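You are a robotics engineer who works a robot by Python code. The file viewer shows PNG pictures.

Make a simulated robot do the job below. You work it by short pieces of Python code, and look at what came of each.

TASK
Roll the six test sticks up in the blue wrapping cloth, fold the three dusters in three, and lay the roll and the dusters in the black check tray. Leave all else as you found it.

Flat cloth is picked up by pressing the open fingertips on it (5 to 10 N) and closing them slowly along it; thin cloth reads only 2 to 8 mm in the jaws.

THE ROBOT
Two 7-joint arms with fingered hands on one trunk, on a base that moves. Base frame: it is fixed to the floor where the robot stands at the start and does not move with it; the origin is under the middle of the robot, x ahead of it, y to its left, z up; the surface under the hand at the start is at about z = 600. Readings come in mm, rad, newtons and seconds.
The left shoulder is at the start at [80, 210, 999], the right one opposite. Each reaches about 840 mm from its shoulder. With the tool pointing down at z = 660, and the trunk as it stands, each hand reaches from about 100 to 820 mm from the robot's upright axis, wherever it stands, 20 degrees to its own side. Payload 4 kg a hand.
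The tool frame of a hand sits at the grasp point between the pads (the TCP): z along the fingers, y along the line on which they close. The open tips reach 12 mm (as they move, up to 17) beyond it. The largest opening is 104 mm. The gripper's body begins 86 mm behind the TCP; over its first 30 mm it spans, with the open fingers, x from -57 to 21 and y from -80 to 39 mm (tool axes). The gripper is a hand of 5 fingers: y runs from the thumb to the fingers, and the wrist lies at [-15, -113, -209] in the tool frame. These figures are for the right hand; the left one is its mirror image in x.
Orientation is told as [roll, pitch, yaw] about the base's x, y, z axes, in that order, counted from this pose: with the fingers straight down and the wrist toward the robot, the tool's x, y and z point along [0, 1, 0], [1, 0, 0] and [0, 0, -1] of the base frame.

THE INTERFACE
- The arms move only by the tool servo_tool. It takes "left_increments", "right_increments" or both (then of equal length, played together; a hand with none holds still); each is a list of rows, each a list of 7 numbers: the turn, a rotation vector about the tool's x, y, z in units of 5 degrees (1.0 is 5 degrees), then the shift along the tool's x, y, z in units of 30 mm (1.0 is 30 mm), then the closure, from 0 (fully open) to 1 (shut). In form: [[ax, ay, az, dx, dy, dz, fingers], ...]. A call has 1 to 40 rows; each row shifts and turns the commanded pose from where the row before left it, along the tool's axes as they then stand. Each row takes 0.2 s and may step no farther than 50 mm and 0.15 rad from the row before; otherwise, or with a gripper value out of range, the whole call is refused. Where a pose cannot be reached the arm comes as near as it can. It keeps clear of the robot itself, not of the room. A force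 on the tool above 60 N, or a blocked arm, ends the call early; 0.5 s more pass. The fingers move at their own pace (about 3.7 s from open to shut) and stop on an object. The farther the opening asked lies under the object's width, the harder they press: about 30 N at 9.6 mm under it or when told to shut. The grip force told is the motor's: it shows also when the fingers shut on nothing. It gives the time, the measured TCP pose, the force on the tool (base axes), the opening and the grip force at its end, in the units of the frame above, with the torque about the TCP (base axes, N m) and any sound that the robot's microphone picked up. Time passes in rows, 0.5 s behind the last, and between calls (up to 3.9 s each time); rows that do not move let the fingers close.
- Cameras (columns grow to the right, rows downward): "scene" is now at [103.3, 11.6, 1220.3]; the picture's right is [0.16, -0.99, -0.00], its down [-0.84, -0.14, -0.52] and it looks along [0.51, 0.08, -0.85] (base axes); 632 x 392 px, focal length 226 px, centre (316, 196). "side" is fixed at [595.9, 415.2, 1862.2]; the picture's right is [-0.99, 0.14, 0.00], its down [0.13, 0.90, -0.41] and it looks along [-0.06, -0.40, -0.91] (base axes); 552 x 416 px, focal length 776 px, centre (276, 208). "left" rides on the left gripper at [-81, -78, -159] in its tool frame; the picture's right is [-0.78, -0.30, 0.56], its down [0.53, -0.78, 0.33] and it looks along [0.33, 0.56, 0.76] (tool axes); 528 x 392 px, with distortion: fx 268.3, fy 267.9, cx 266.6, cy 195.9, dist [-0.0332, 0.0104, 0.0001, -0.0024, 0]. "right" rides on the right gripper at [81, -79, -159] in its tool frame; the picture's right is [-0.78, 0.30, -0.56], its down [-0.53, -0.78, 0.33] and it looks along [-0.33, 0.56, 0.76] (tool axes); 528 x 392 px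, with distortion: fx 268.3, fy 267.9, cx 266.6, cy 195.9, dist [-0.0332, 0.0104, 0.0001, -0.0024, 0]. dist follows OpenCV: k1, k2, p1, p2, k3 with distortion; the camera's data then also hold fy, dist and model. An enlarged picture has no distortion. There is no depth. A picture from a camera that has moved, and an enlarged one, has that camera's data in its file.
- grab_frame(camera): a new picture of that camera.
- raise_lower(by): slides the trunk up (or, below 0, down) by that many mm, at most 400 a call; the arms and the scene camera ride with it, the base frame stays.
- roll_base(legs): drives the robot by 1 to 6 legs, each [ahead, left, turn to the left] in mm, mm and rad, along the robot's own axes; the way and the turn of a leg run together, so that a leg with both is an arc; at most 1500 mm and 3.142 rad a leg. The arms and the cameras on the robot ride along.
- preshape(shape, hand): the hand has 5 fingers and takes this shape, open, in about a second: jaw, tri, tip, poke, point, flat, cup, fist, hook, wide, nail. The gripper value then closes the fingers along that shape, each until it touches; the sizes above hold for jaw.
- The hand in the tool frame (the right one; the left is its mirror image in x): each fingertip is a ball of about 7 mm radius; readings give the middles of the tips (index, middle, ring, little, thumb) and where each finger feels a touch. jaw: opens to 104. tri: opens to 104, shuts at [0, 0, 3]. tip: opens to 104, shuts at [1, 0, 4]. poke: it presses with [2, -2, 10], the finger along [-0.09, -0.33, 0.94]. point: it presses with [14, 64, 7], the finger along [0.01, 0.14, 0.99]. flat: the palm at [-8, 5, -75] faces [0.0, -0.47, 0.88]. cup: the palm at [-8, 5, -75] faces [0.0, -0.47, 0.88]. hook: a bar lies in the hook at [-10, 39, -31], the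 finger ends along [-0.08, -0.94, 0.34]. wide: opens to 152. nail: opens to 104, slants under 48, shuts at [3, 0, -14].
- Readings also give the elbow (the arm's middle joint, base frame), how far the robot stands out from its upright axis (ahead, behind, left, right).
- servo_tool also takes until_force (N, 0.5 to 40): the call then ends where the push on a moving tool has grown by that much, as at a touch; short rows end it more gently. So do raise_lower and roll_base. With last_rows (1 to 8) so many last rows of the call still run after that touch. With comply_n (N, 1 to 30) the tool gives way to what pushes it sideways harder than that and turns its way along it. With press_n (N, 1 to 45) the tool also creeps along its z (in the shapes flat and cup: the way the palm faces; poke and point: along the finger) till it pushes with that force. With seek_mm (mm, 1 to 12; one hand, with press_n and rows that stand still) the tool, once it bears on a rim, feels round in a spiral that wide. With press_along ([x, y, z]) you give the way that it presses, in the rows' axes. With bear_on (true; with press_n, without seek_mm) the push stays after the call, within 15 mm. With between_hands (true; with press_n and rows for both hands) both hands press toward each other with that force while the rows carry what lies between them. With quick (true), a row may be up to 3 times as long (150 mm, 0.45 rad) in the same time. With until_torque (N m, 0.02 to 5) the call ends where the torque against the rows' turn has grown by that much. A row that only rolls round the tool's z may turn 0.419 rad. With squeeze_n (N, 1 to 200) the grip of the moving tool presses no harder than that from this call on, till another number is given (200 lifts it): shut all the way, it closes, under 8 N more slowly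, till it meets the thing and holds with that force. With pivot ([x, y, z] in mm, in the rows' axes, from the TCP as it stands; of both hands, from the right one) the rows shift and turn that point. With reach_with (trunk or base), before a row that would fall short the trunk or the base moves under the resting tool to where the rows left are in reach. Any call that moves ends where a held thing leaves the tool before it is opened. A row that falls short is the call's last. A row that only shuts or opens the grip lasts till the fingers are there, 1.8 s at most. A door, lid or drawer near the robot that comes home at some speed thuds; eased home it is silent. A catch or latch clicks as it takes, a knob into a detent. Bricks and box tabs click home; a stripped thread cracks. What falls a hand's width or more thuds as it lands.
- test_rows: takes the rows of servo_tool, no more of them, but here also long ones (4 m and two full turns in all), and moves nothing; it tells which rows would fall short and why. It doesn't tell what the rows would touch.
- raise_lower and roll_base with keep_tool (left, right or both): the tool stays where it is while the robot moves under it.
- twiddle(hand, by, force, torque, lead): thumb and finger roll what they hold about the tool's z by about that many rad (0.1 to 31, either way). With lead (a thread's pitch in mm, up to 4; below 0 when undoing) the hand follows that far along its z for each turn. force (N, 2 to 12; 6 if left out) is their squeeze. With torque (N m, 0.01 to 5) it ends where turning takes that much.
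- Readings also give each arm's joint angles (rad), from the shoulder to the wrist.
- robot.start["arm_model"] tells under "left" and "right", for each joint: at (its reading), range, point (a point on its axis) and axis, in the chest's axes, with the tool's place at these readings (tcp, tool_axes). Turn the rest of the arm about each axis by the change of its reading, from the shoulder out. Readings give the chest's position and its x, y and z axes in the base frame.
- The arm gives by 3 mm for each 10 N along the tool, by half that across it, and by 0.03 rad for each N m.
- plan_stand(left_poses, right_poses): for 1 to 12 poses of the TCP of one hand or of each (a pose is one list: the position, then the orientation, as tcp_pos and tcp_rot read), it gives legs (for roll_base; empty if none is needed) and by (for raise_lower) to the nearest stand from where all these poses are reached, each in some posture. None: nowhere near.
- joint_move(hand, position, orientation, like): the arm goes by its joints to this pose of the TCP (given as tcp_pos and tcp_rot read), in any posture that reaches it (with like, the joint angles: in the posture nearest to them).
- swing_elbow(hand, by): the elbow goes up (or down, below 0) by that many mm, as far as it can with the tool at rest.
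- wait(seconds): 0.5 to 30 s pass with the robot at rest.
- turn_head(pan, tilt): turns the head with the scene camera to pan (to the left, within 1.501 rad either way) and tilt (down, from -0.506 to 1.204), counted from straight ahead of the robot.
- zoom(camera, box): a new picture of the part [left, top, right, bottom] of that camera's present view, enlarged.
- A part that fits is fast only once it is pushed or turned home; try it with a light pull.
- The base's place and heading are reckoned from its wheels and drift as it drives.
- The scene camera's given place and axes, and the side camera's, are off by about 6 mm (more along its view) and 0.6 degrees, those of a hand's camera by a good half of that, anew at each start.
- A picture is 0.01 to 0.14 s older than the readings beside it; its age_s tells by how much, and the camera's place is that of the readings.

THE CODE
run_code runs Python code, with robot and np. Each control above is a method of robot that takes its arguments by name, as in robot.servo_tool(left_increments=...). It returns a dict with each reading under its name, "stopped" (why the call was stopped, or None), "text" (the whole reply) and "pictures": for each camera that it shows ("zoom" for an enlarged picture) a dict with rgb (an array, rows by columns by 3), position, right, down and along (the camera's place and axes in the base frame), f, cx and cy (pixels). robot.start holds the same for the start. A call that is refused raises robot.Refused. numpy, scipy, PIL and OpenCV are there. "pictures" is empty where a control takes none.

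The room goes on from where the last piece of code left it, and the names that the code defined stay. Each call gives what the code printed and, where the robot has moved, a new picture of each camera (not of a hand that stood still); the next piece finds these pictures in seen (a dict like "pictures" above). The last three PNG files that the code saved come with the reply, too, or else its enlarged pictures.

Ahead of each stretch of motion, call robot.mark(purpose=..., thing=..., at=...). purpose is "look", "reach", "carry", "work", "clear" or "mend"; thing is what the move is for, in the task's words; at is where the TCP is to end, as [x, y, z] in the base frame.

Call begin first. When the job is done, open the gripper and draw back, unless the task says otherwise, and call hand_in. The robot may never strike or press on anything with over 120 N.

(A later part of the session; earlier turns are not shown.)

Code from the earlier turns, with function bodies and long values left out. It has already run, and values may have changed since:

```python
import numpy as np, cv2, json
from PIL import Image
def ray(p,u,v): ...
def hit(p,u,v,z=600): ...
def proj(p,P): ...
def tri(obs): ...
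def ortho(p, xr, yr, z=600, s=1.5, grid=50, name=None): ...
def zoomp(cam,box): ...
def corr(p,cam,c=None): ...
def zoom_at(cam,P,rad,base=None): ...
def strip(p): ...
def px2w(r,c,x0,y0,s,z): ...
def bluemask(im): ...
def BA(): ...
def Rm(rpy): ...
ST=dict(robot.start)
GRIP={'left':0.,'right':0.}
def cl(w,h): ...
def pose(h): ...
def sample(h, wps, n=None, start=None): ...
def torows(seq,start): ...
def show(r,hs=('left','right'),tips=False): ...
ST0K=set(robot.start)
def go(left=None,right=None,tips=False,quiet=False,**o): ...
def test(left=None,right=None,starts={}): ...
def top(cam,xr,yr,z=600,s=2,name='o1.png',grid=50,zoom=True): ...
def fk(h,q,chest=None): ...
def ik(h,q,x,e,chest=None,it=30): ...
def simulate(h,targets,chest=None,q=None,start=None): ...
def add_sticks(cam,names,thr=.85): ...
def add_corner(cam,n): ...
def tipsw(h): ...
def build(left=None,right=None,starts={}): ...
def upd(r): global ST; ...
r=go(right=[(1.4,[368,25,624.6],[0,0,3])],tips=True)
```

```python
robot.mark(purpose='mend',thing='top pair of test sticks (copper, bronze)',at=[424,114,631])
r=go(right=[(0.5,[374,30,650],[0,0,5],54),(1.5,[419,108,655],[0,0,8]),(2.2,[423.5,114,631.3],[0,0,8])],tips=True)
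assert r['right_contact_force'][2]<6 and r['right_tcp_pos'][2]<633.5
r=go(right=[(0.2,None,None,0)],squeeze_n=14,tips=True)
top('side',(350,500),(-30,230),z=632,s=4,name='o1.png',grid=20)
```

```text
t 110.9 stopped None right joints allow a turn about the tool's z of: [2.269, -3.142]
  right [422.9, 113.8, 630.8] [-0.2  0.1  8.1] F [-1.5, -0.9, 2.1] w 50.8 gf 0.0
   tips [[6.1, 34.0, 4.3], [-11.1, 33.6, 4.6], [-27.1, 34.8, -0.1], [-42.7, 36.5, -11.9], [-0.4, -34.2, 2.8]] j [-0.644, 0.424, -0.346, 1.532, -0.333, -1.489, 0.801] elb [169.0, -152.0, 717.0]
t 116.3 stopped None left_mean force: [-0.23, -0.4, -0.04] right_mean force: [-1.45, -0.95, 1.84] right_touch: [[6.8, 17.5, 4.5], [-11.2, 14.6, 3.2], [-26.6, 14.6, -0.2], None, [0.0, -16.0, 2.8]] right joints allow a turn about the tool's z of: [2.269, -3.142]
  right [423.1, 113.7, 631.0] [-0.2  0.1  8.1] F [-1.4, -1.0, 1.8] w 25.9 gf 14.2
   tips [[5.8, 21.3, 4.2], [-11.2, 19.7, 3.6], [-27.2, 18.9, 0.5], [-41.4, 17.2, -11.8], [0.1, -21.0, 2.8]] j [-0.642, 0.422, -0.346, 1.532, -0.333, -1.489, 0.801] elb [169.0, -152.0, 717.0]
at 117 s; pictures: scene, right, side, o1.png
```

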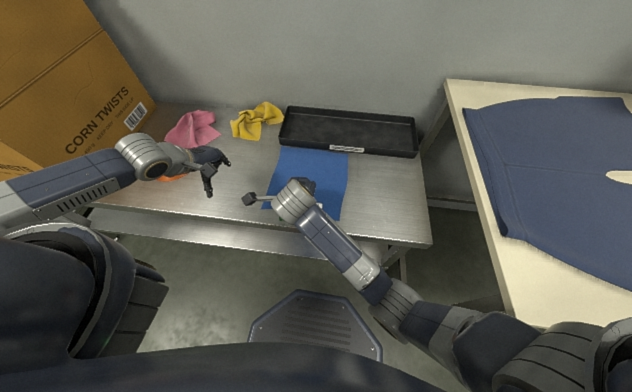

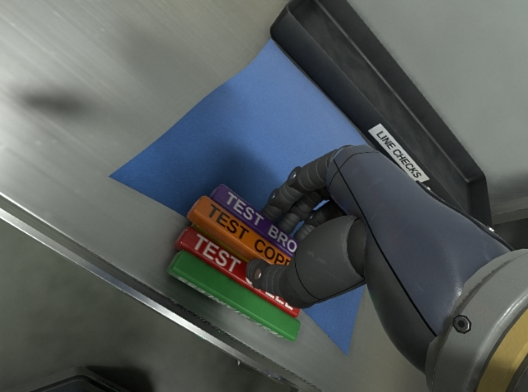

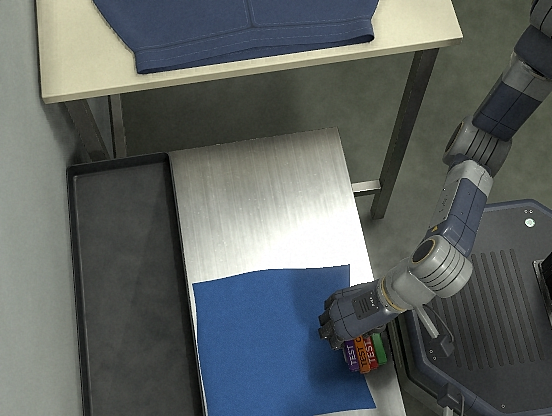

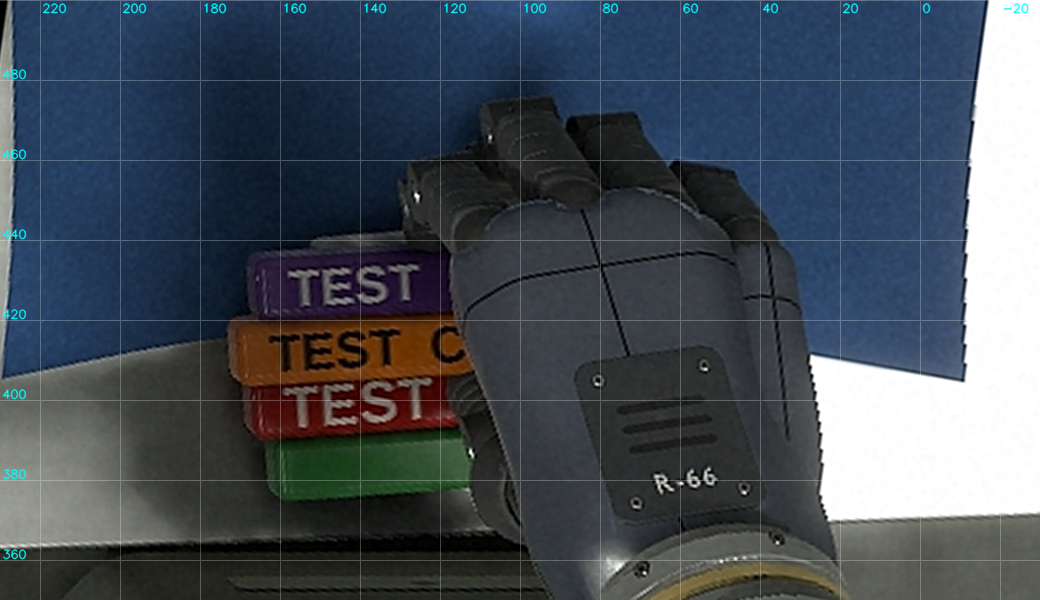

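```python
robot.mark(purpose='mend',thing='top pair of test sticks (copper, bronze)',at=[422,-25,615.5])
r=go(right=[(0.5,[423.5,108,648],[0,0,8.1]),(1.7,[422.5,-20,645],[0,0,8.5]),(2.4,[422,-25,615.5],[0,0,8.5])])
r=go(right=[(0.2,None,None,46)])
robot.mark(purpose='mend',thing='green (stainless) test stick',at=[378,95,613])
r=go(right=[(0.7,[421,-30,650],[0,0,8.5]),(1.6,[416,-70,665],[0,0,8.5],72)],
     left=[(1.8,[385,270,665],[0,0,-66]),(2.8,[372.5,238,613.5],[0,0,-82])],tips=True)
print(tipsw('left').round(1)[[0,4]])
top('side',(350,500),(-100,230),z=616,s=3.5,name='o1.png',grid=20)
```

```text
t 119.6 stopped None right_touch: [[7.7, 17.3, 3.4], [-11.2, 15.0, 3.1], [-27.2, 13.6, 0.8], None, [0.2, -15.7, 3.1]] right joints allow a turn about the tool's z of: [1.222, -4.014]
  right [421.4, -25.0, 614.9] [0.3 0.2 8.1] F [-0.8, 0.3, 0.1] w 25.9 gf 13.6
t 121.0 stopped None left_mean force: [-0.31, -0.43, 0.04] right_mean force: [-0.75, 0.36, 0.13] right joints allow a turn about the tool's z of: [1.222, -4.014]
  right [421.5, -24.7, 615.4] [0.3 0.1 8.1] F [-0.7, 0.3, 0.3] w 45.1 gf 0.1
t 124.5 stopped None left joints allow a turn about the tool's z of: [2.618, -0.524] right joints allow a turn about the tool's z of: [1.047, -4.014]
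  left [372.1, 238.2, 613.0] [  0.1   0.  -81.9] F [2.0, -2.1, -1.0] w 94.8 gf 0.1
   tips [[0.1, 54.1, 3.5], [8.9, -3.9, -46.9], [25.0, -6.0, -55.0], [36.1, -8.2, -62.0], [-0.6, -59.8, 1.3]] j [1.354, 1.278, -1.981, 1.696, 1.868, -0.929, -1.29] elb [124.0, 497.0, 920.0]
  right [416.4, -69.7, 664.7] [-0.3 -0.3  8.6] F [-0.7, 2.7, -1.4] w 72.4 gf 0.1
   tips [[5.6, 42.2, 3.8], [-10.7, 42.8, 3.4], [-26.9, 43.6, 0.0], [-42.3, 44.6, -13.0], [0.4, -43.8, 2.7]] j [-0.298, 0.084, -0.161, 2.047, -0.178, -1.503, 0.265] elb [86.0, -211.0, 698.0]
[[379.9 184.7 609.5]
 [363.1 297.3 611.7]]
at 125 s; pictures: scene, right, left, side, o1.png
```

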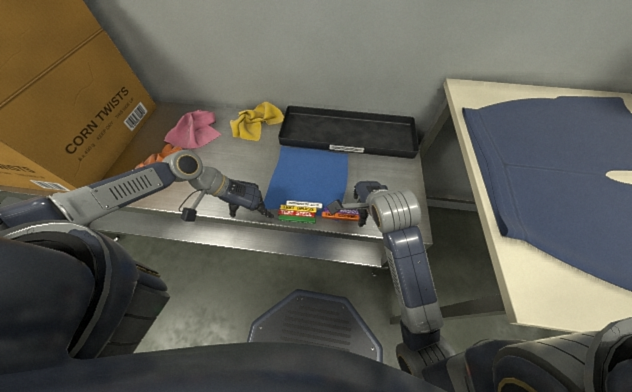

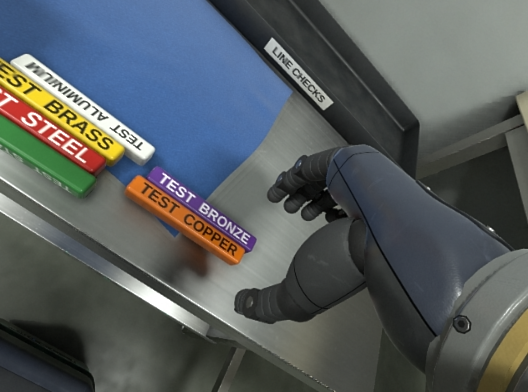

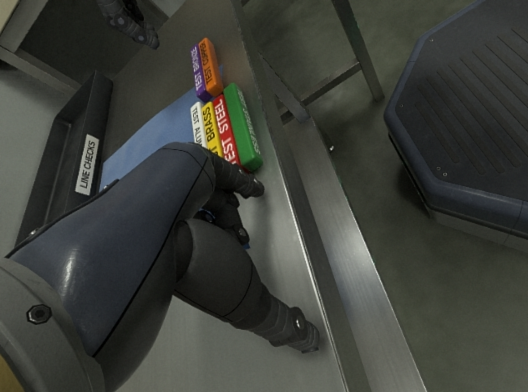

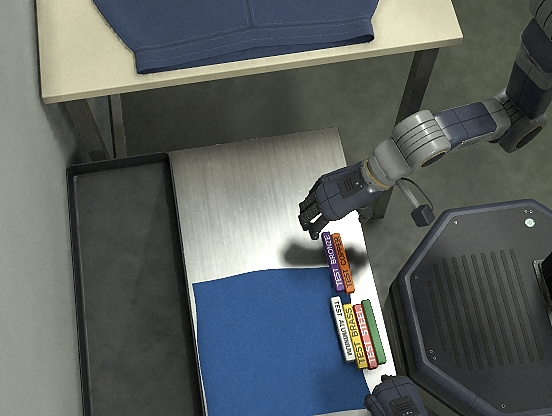

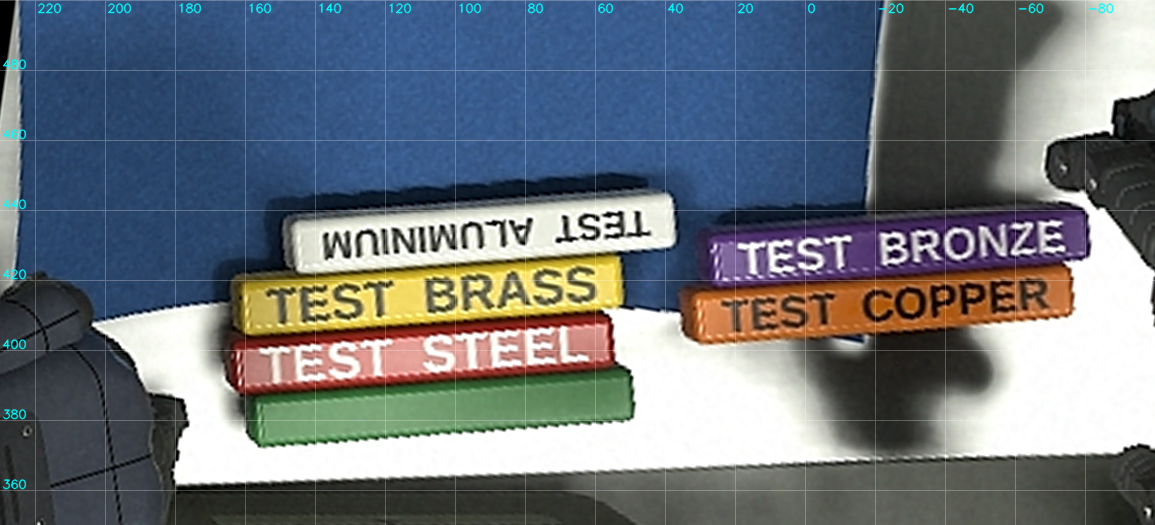

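```python
off=np.array([-7.8,53.5,0])
B=lambda x,y:np.array([x,y,613.5])+off
r=go(left=[(0.6,B(403.5,180)),(1.4,B(405.3,152.5)),(1.9,B(398,172)),(2.4,B(379,172)),(4.8,B(388.4,36))],tips=True)
top('side',(350,500),(-100,230),z=616,s=3.5,name='o1.png',grid=20)
```

```text
t 132.6 stopped None left joints allow a turn about the tool's z of: [2.967, -2.269]
  left [381.1, 90.0, 613.1] [  0.1   0.  -81.9] F [0.7, 0.2, 1.1] w 94.8 gf 0.1
   tips [[0.1, 54.1, 3.5], [8.9, -3.9, -46.9], [25.0, -6.0, -55.0], [36.1, -8.2, -62.0], [-0.6, -59.8, 1.3]] j [0.939, 1.253, -2.005, 1.784, 1.562, -0.684, -0.693] elb [235.0, 453.0, 913.0]
at 133 s; pictures: scene, left, side, o1.png
```

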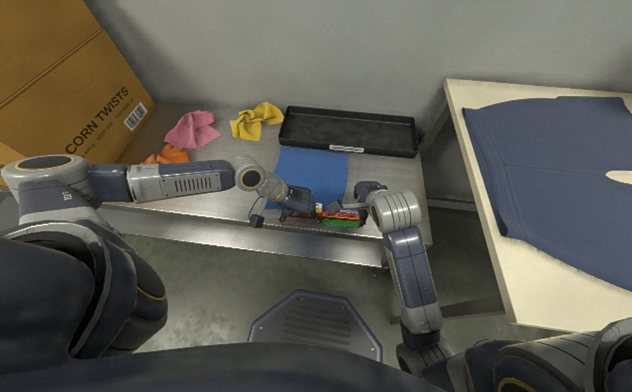

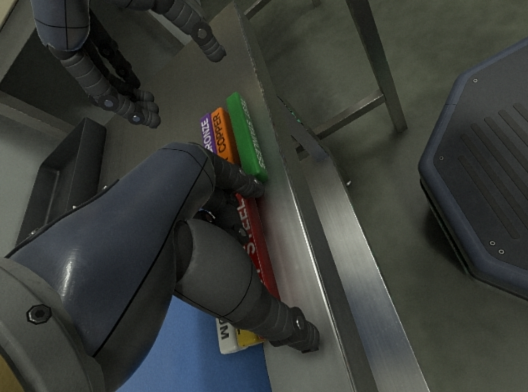

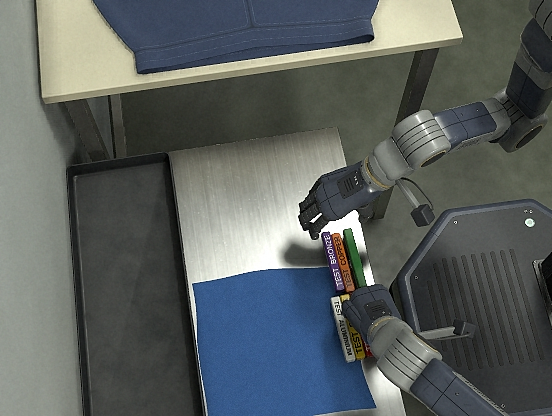

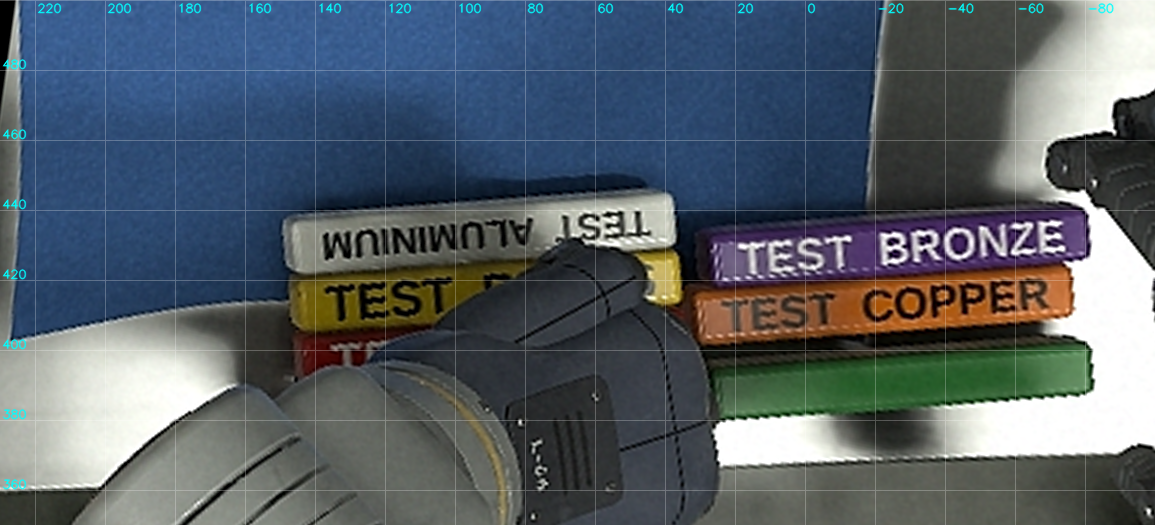

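```python
robot.mark(purpose='reach',thing='three test sticks (stainless, copper, bronze)',at=[411,-20,615])
r=go(left=[(0.6,[379,104,650]),(2.0,[395,330,690],[10,0,-82],34),(2.6,[395,345,690],[14,0,-84])],
     right=[(0.8,[416,-70,665]),(1.7,[411.5,-24,648],[0,0,7]),(2.6,[411.5,-20,615],[0,0,7])])
r=go(right=[(0.2,None,None,0)],squeeze_n=15,tips=True)
top('side',(350,500),(-100,230),z=616,s=3.5,name='o1.png',grid=20)
```

```text
t 136.2 stopped None left joints allow a turn about the tool's z of: [2.443, -0.873] right joints allow a turn about the tool's z of: [3.142, -4.014]
  left [395.6, 345.5, 690.7] [ 14.    0.2 -84.1] F [-0.3, -0.6, 1.1] w 32.4 gf 0.1
  right [411.0, -19.3, 614.9] [0.  0.2 7.4] F [-0.7, 0.1, 1.9] w 72.4 gf 0.1
t 141.3 stopped None left_mean force: [-0.37, -0.57, 1.07] right_mean force: [-0.73, 0.04, 1.02] right_touch: [[7.2, 22.0, 4.1], [-9.9, 21.1, 4.9], [-26.4, 20.7, -0.1], None, [-0.4, -25.6, 3.2]] right joints allow a turn about the tool's z of: [3.142, -4.014]
  right [410.8, -19.9, 614.9] [0.1 0.2 7.4] F [-0.8, 0.1, 0.5] w 40.2 gf 15.5
   tips [[6.0, 27.2, 3.7], [-10.7, 26.0, 4.5], [-26.7, 24.3, -0.2], [-42.0, 23.1, -12.2], [-0.1, -30.6, 2.4]] j [-0.396, 0.065, -0.243, 1.878, -0.288, -1.37, 0.489] elb [82.0, -214.0, 698.0]
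at 142 s; pictures: scene, right, left, side, o1.png
```

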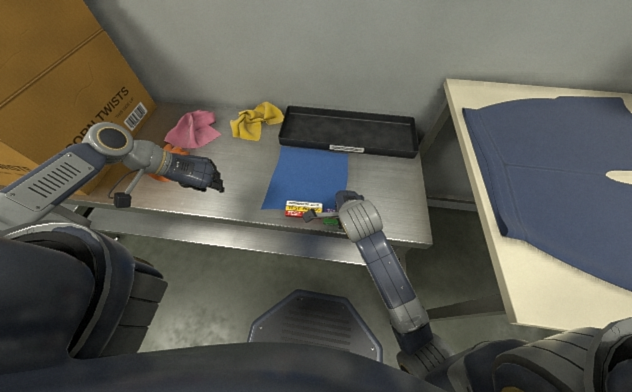

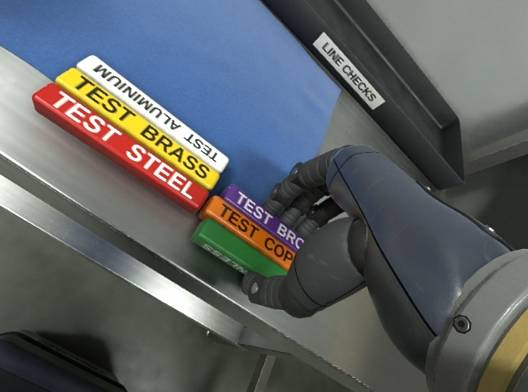

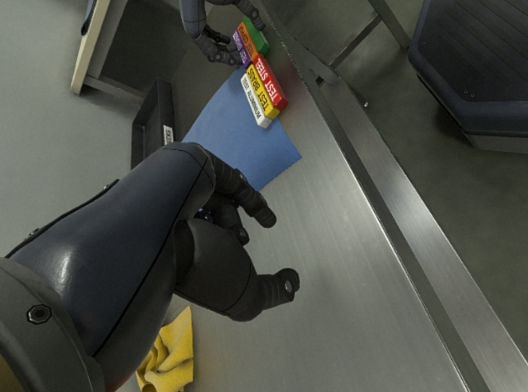

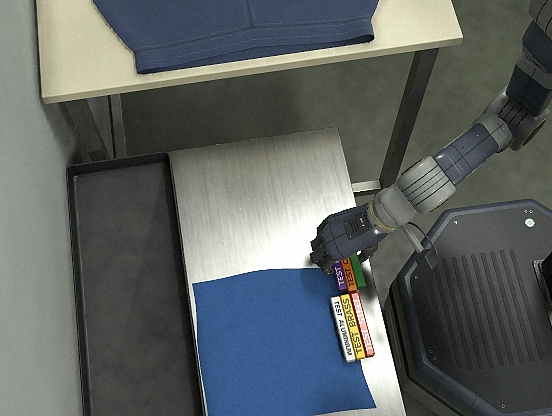

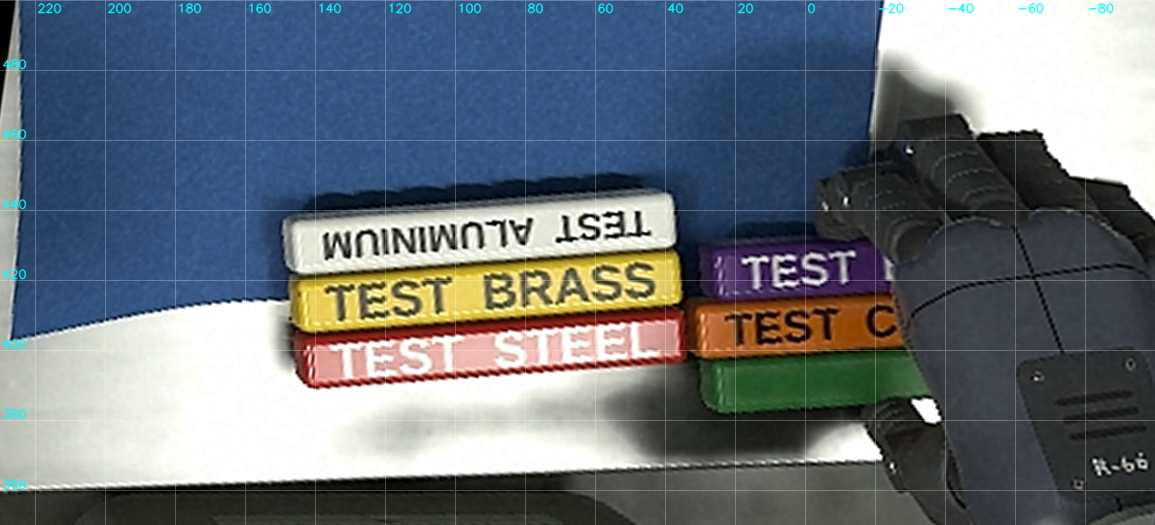

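```python
robot.mark(purpose='carry',thing='three test sticks onto the blue wrapping cloth',at=[508,50.6,615.5])
r=go(right=[(0.6,[413,-22,642],[0,0,7.3]),(1.7,[503,46,642],[0,0,5.8]),(2.4,[508,50.6,615.5],[0,0,5.7])])
r=go(right=[(0.2,None,None,60)])
robot.mark(purpose='reach',thing='three test sticks (steel, brass, aluminium)',at=[419.5,95,615])
r=go(right=[(0.7,[505,52,645],[0,0,5.7]),(1.6,[423,92,646],[0,0,8],66),(2.3,[419,95,615],[0,0,8])])
assert r['right_contact_force'][2]<6
r=go(right=[(0.2,None,None,0)],squeeze_n=15,tips=True)
top('side',(360,560),(-60,240),z=616,s=3.5,name='o1.png',grid=20)
```

```text
t 144.4 stopped None right_touch: [[5.8, 22.3, 4.7], [-9.8, 21.0, 3.6], [-26.6, 20.4, -0.3], None, [-1.1, -25.9, 3.7]] right joints allow a turn about the tool's z of: [1.745, -2.443]
  right [508.6, 50.5, 615.4] [-0.3  0.1  5.6] F [-2.5, -0.9, 0.8] w 38.9 gf 14.7
t 145.8 stopped None left_mean force: [-0.41, -0.57, 1.07] right_mean force: [-2.41, -0.85, 0.89] right joints allow a turn about the tool's z of: [1.745, -2.443]
  right [508.7, 50.6, 616.0] [-0.3  0.   5.6] F [-2.4, -0.8, 1.1] w 61.6 gf 0.1
t 148.4 stopped None right joints allow a turn about the tool's z of: [2.443, -3.665]
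  right [419.2, 95.2, 614.4] [ 0.2 -0.2  7.9] F [-1.9, -0.7, 0.9] w 67.5 gf 0.0
t 153.5 stopped None left_mean force: [-0.42, -0.57, 1.15] right_mean force: [-1.81, -0.59, 0.72] right_touch: [[6.1, 22.1, 3.9], [-10.4, 21.0, 3.6], [-26.5, 18.6, 0.4], None, [-0.7, -26.2, 3.0]] right joints allow a turn about the tool's z of: [2.443, -3.665]
  right [419.2, 95.1, 614.7] [ 0.2 -0.2  7.9] F [-1.8, -0.5, 0.8] w 38.9 gf 15.1
   tips [[5.5, 26.9, 4.1], [-11.1, 26.5, 3.8], [-28.9, 23.3, 0.0], [-43.0, 23.2, -11.9], [-0.1, -31.3, 1.9]] j [-0.616, 0.34, -0.333, 1.574, -0.351, -1.433, 0.785] elb [151.0, -168.0, 710.0]
at 154 s; pictures: scene, right, side, o1.png
```

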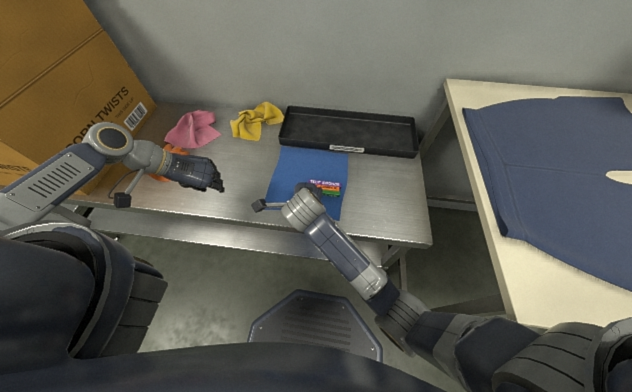

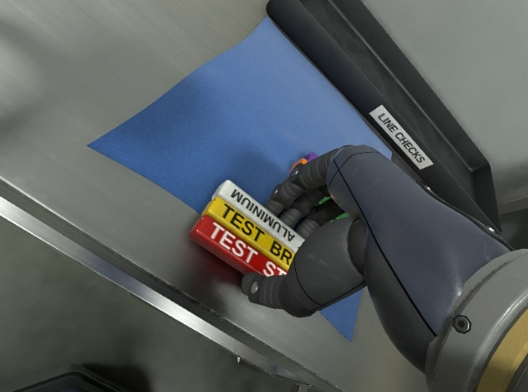

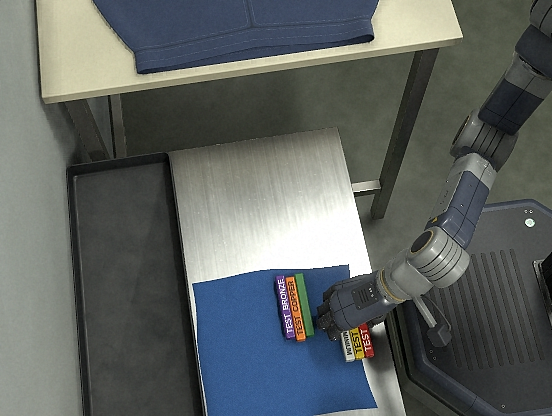

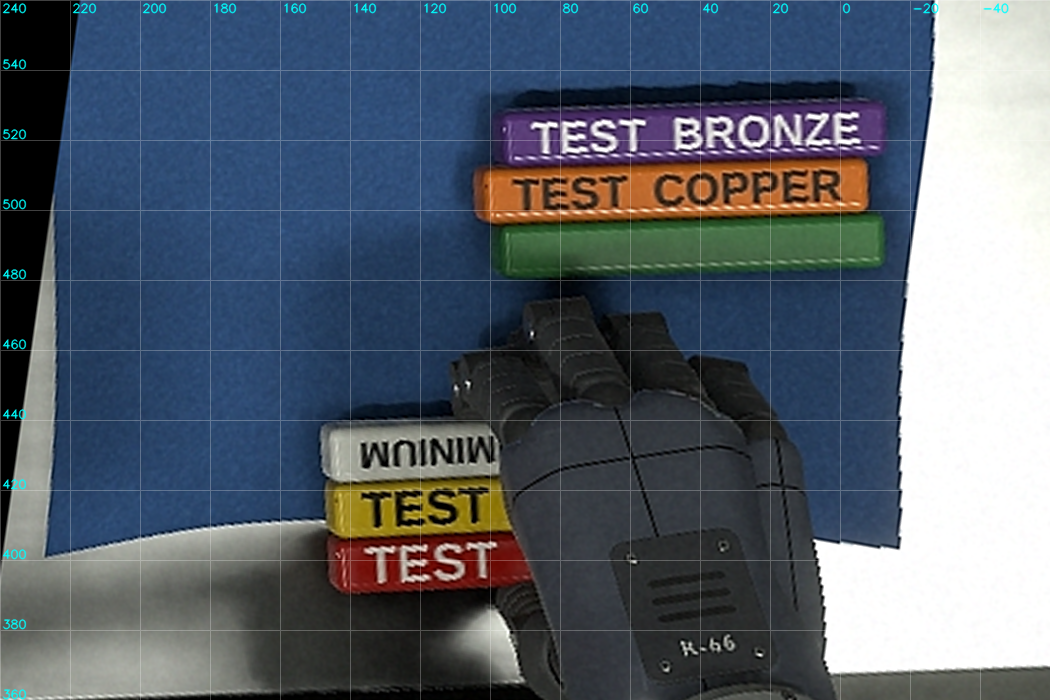

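```python
robot.mark(purpose='carry',thing='three test sticks onto the blue wrapping cloth',at=[506,162.5,615.5])
r=go(right=[(0.6,[421,98,642],[0,0,7.9]),(1.7,[502,161,642],[0,0,7.2]),(2.4,[505.8,162.7,615.5],[0,0,7.2])])
r=go(right=[(0.2,None,None,60)])
robot.mark(purpose='reach',thing='near corners of the blue wrapping cloth',at=[415,10,612])
r=go(right=[(0.6,[503,158,650],[0,0,7.2]),(1.8,[455,50,680],[-6,0,40],104)])
r=upd(robot.preshape(shape='tip',hand='right'));GRIP['right']=0
top('side',(360,690),(-60,240),z=602,s=3,name='o1.png',grid=20)
```

```text
t 156.8 stopped None right_touch: [[6.2, 22.6, 3.9], [-10.1, 20.3, 3.1], [-26.2, 18.7, 0.0], None, [0.4, -27.3, 2.6]] right joints allow a turn about the tool's z of: [1.047, -1.92]
  right [506.3, 163.0, 620.5] [ 0.  -0.2  7.4] F [-3.9, -0.8, 8.9] w 40.0 gf 14.9
t 159.0 stopped None left_mean force: [0.19, -0.78, 0.37] right_mean force: [-1.52, -0.64, -2.39] right joints allow a turn about the tool's z of: [1.047, -1.92]
  right [506.3, 163.1, 620.4] [0.1 0.  7.4] F [-1.6, -0.6, -2.0] w 60.8 gf 0.0
t 161.2 stopped None right joints allow a turn about the tool's z of: [3.142, -3.316]
  right [454.4, 50.0, 675.1] [-6.   0.  39.8] F [-0.9, 1.1, -2.0] w 103.7 gf 0.0
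at 162 s; pictures: scene, right, side, o1.png
```

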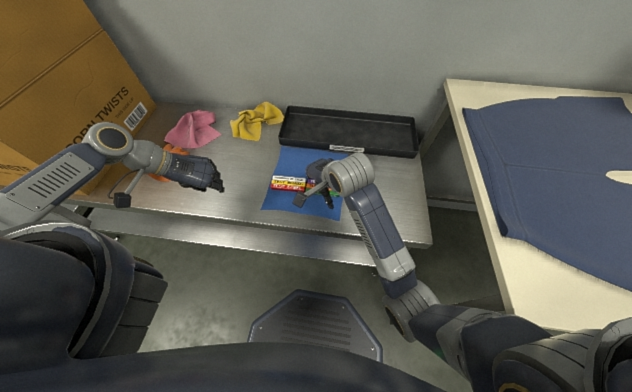

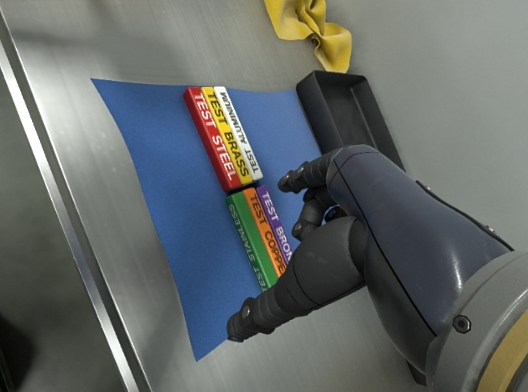

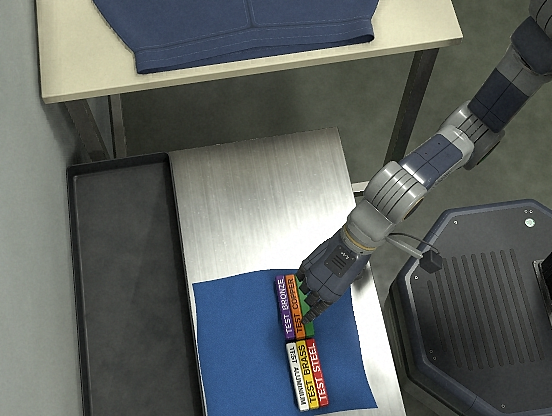

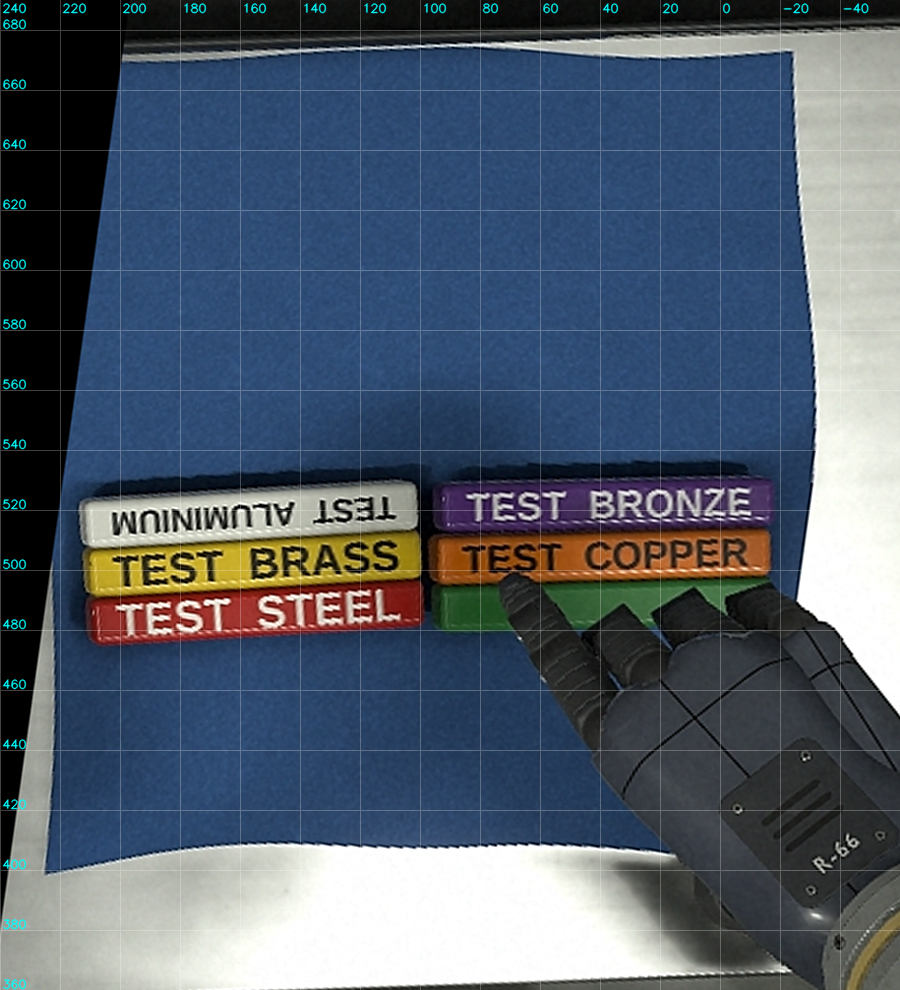

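```python
CMD={'left':None,'right':None}
def go(left=None,right=None,tips=False,quiet=False,**o):
    starts={h:CMD[h] for h in CMD if CMD[h] is not None}
    kw=build(left,right,starts); r=upd(robot.servo_tool(**kw,**o))
    for h,w in (('left',left),('right',right)):
        if w:
            GRIP[h]=kw[h+'_increments'][-1][6]
            x,e,_=sample(h,w,None,starts.get(h))[0][-1]
            CMD[h]=None if (r['stopped'] or 'press_n' in o) else (x,e)
    if not quiet or r['stopped']: show(r,[h for h in ('left','right') if h+'_increments' in kw],tips)
    return r
def show(r,hs=('left','right'),tips=False):
    print('t',r['t'],'stopped',r['stopped'],*[f'{k}: {r[k]}' for k in r if k not in ST0K and k!='pictures' and 'allow' not in k and 'mean' not in k and 'touch' not in k])
    for h in hs:
        d='' if CMD[h] is None else 'err %s'%(np.array(r[h+'_tcp_pos'])-CMD[h][0]).round(1)
        print(' ',h,r[h+'_tcp_pos'],np.round(np.degrees(r[h+'_tcp_rot']),1),d,'F',r[h+'_contact_force'],'w',r[h+'_grip_width'],'gf',r[h+'_grip_force'],'touch',r.get(h+'_touch'))
        if tips: print('   tips',np.array(r[h+'_fingertips'])[[0,4]].tolist(),'j',r[h+'_joint angles'],'elb',r[h+'_elbow'])
robot.mark(purpose='reach',thing='near corners of the blue wrapping cloth',at=[406,15,612])
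r=go(right=[(1.6,[412,20,660],[-18,0,78],32),(2.6,[406,15.5,628],[-22,0,86]),(3.4,[406,15.5,611.3])],
     left=[(1.8,[404,205,660],[20,0,-83],32),(2.6,[405.5,190.5,628],[22,0,-82]),(3.4,[405.5,190.5,611.3])],tips=True)
Image.fromarray(zoomp('right',[190,170,350,330])['rgb']).save('o1.png');Image.fromarray(zoomp('left',[200,170,360,330])['rgb']).save('o2.png')
```

```text
t 165.9 stopped None
  left [405.5, 190.0, 612.8] [ 22.1   0.  -82.1] err [ 0.  -0.5  1.5] F [-0.6, -0.4, 4.1] w 31.3 gf 0.1 touch [[-3.1, 24.5, 12.1], None, None, None, [-3.4, -26.8, 11.8]]
   tips [[0.2, 21.7, 3.5], [-0.3, -24.0, 3.2]] j [1.401, 1.164, -2.063, 1.894, 1.356, -0.593, -1.105] elb [109.0, 488.0, 889.0]
  right [405.8, 15.3, 612.6] [-22.1   0.   85.9] err [-0.2 -0.2  1.3] F [-2.4, -0.7, 3.5] w 31.1 gf 0.2 touch [[2.4, 24.0, 12.6], None, None, None, [3.0, -27.2, 12.1]]
   tips [[0.3, 22.7, 4.2], [0.0, -23.6, 2.3]] j [-0.127, 0.068, -0.319, 1.829, 0.421, -1.267, -1.173] elb [82.0, -216.0, 698.0]
at 166 s; pictures: scene, right, left, side, o1.png, o2.png
```

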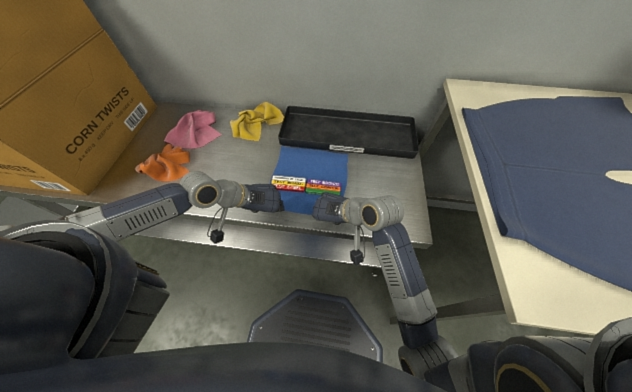

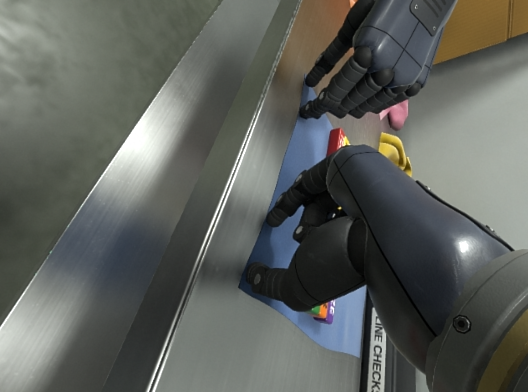

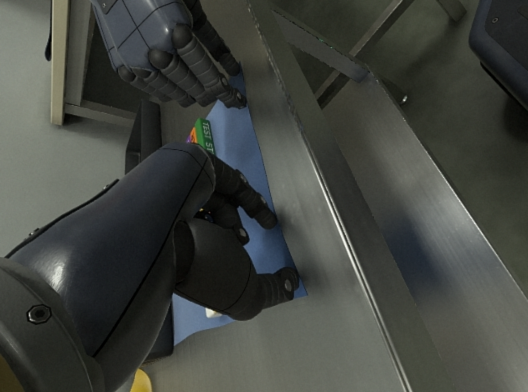

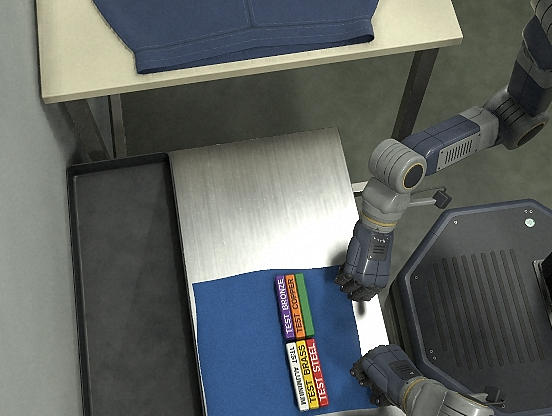

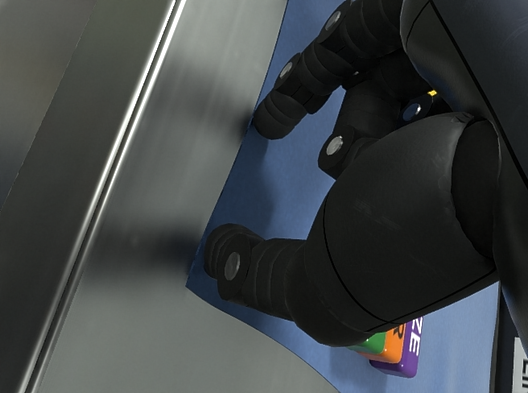

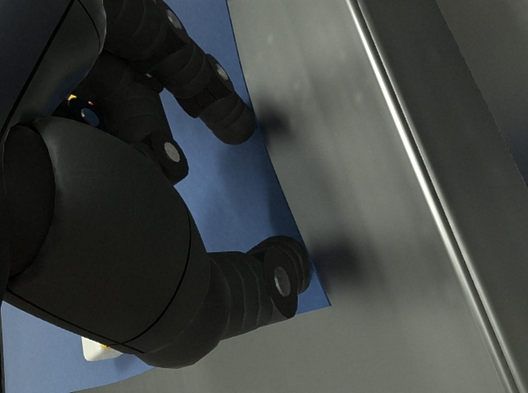

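```python
r=go(right=[(0.3,[408,15.5,617]),(0.5,[411,15.5,617]),(0.9,[412.5,15.5,610.6])],
     left=[(0.3,[407.5,190.5,617]),(0.5,[411,190.5,617]),(0.9,[412.5,190.5,610.6])])
robot.mark(purpose='work',thing='pinch the near corners of the blue wrapping cloth',at=[413,27,611])
r=go(right=[(1.2,[413.3,27.5,610.6],None,0),(1.8,None)],left=[(1.2,[414,178.5,610.6],None,0),(1.8,None)],squeeze_n=200,tips=True)
Image.fromarray(zoomp('right',[190,170,350,330])['rgb']).save('o1.png');Image.fromarray(zoomp('left',[200,170,360,330])['rgb']).save('o2.png')
```

```text
t 167.2 stopped None
  left [412.0, 189.9, 612.5] [ 22.1   0.  -82. ] err [-0.4 -0.6  0.9] F [-0.4, 0.0, 5.2] w 31.3 gf 0.1 touch [[-1.6, 26.4, 11.5], None, None, None, [-3.2, -26.3, 11.4]]
  right [412.7, 15.3, 612.4] [-22.2   0.   85.8] err [ 0.3 -0.2  0.8] F [-4.5, 0.0, 4.6] w 32.7 gf 0.1 touch [[3.2, 24.8, 12.2], None, None, None, [2.5, -26.6, 12.6]]
t 173.7 stopped None
  left [413.7, 178.1, 609.6] [ 22.    0.1 -82. ] err [-0.3 -0.4 -1. ] F [1.1, -0.2, 1.3] w 0.0 gf 12.7 touch None
   tips [[-6.3, -18.6, -6.9], [7.1, 11.0, -4.5]] j [1.346, 1.148, -2.051, 1.874, 1.307, -0.588, -1.038] elb [125.0, 484.0, 884.0]
  right [413.0, 26.9, 609.2] [-22.    0.2  85.9] err [-0.3 -0.6 -1.4] F [-0.6, 0.7, -0.5] w 0.0 gf 18.4 touch None
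   tips [[4.4, -15.0, -4.7], [-7.0, 9.2, -3.1]] j [-0.148, 0.106, -0.335, 1.785, 0.41, -1.248, -1.138] elb [94.0, -215.0, 698.0]
at 174 s; pictures: scene, right, left, side, o1.png, o2.png
```

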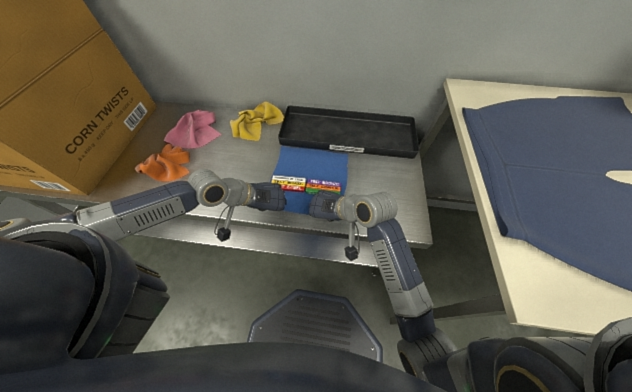

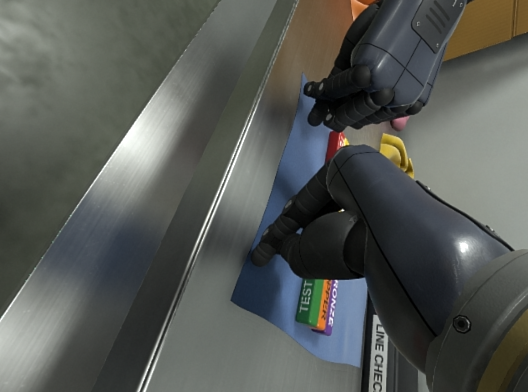

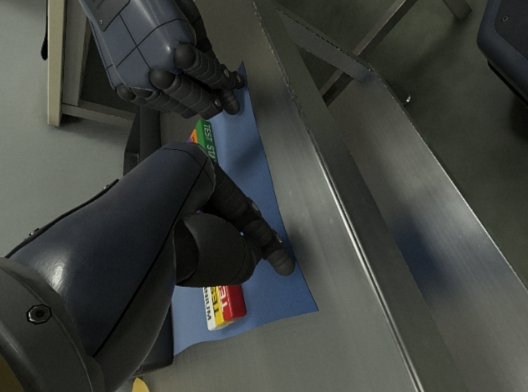

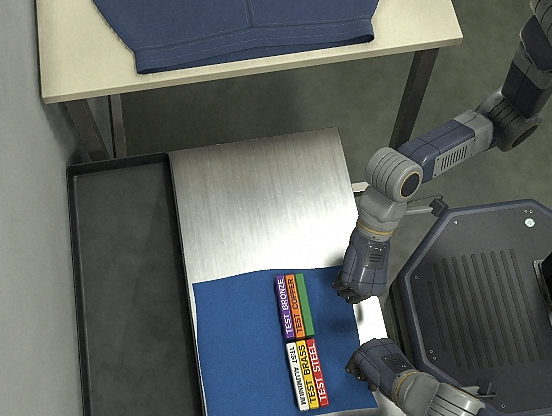

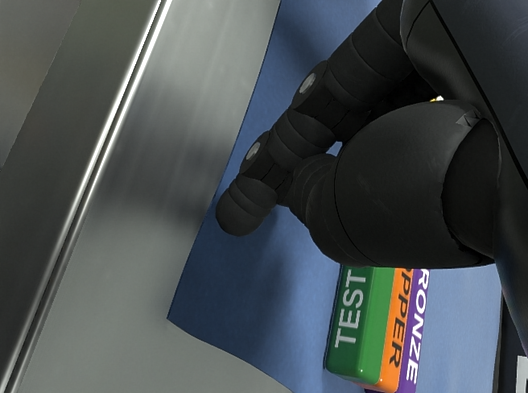

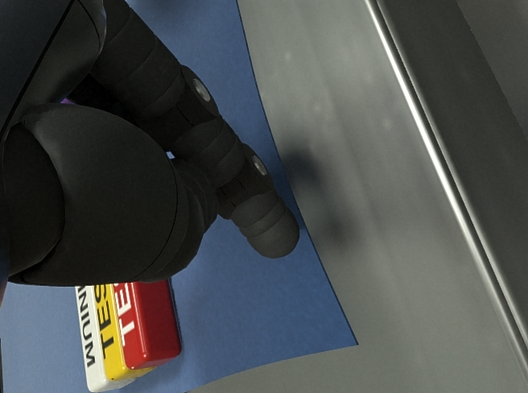

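```python
robot.mark(purpose='mend',thing='near corners of the blue wrapping cloth',at=[418,18,612])
r=go(right=[(0.5,[413,26,628],None,44),(1.4,[418,18,640],[0,0,88])],left=[(0.5,[414,180,628],None,44),(1.4,[418,187,640],[0,0,-86])],quiet=True)
for h in ('left','right'):
    r=upd(robot.preshape(shape='tri',hand=h));GRIP[h]=0;CMD[h]=None
show(r,tips=True);print(r['right_fingertips'])
top('side',(360,690),(-60,240),z=602,s=3,name='o1.png',grid=20)
top('right',(360,500),(-60,140),z=601,s=4,name='o2.png',grid=20)
top('left',(360,500),(60,260),z=601,s=4,name='o3.png',grid=20)
```

```text
t 178.2 stopped None
  left [418.1, 186.9, 638.8] [ -0.1  -0.1 -86.2]  F [0.6, -1.4, -0.9] w 98.0 gf 0.1 touch None
   tips [[-8.2, 57.7, 3.1], [0.1, -58.2, 2.3]] j [1.119, 1.255, -1.827, 1.614, 1.841, -1.009, -1.173] elb [188.0, 476.0, 911.0]
  right [418.0, 18.2, 637.4] [ 0.1  0.1 88. ]  F [-3.0, 0.0, -0.6] w 94.2 gf 0.1 touch None
   tips [[8.2, 58.6, 2.8], [-0.1, -59.3, 0.5]] j [-0.119, 0.401, -0.26, 1.573, 0.688, -1.639, -1.0] elb [180.0, -203.0, 716.0]
[[8.2, 58.6, 2.8], [-8.5, 54.3, 4.5], [-24.9, -7.5, -56.2], [-36.6, -7.6, -62.2], [-0.1, -59.3, 0.5]]
at 180 s; pictures: scene, right, left, side, o1.png, o2.png, o3.png
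```

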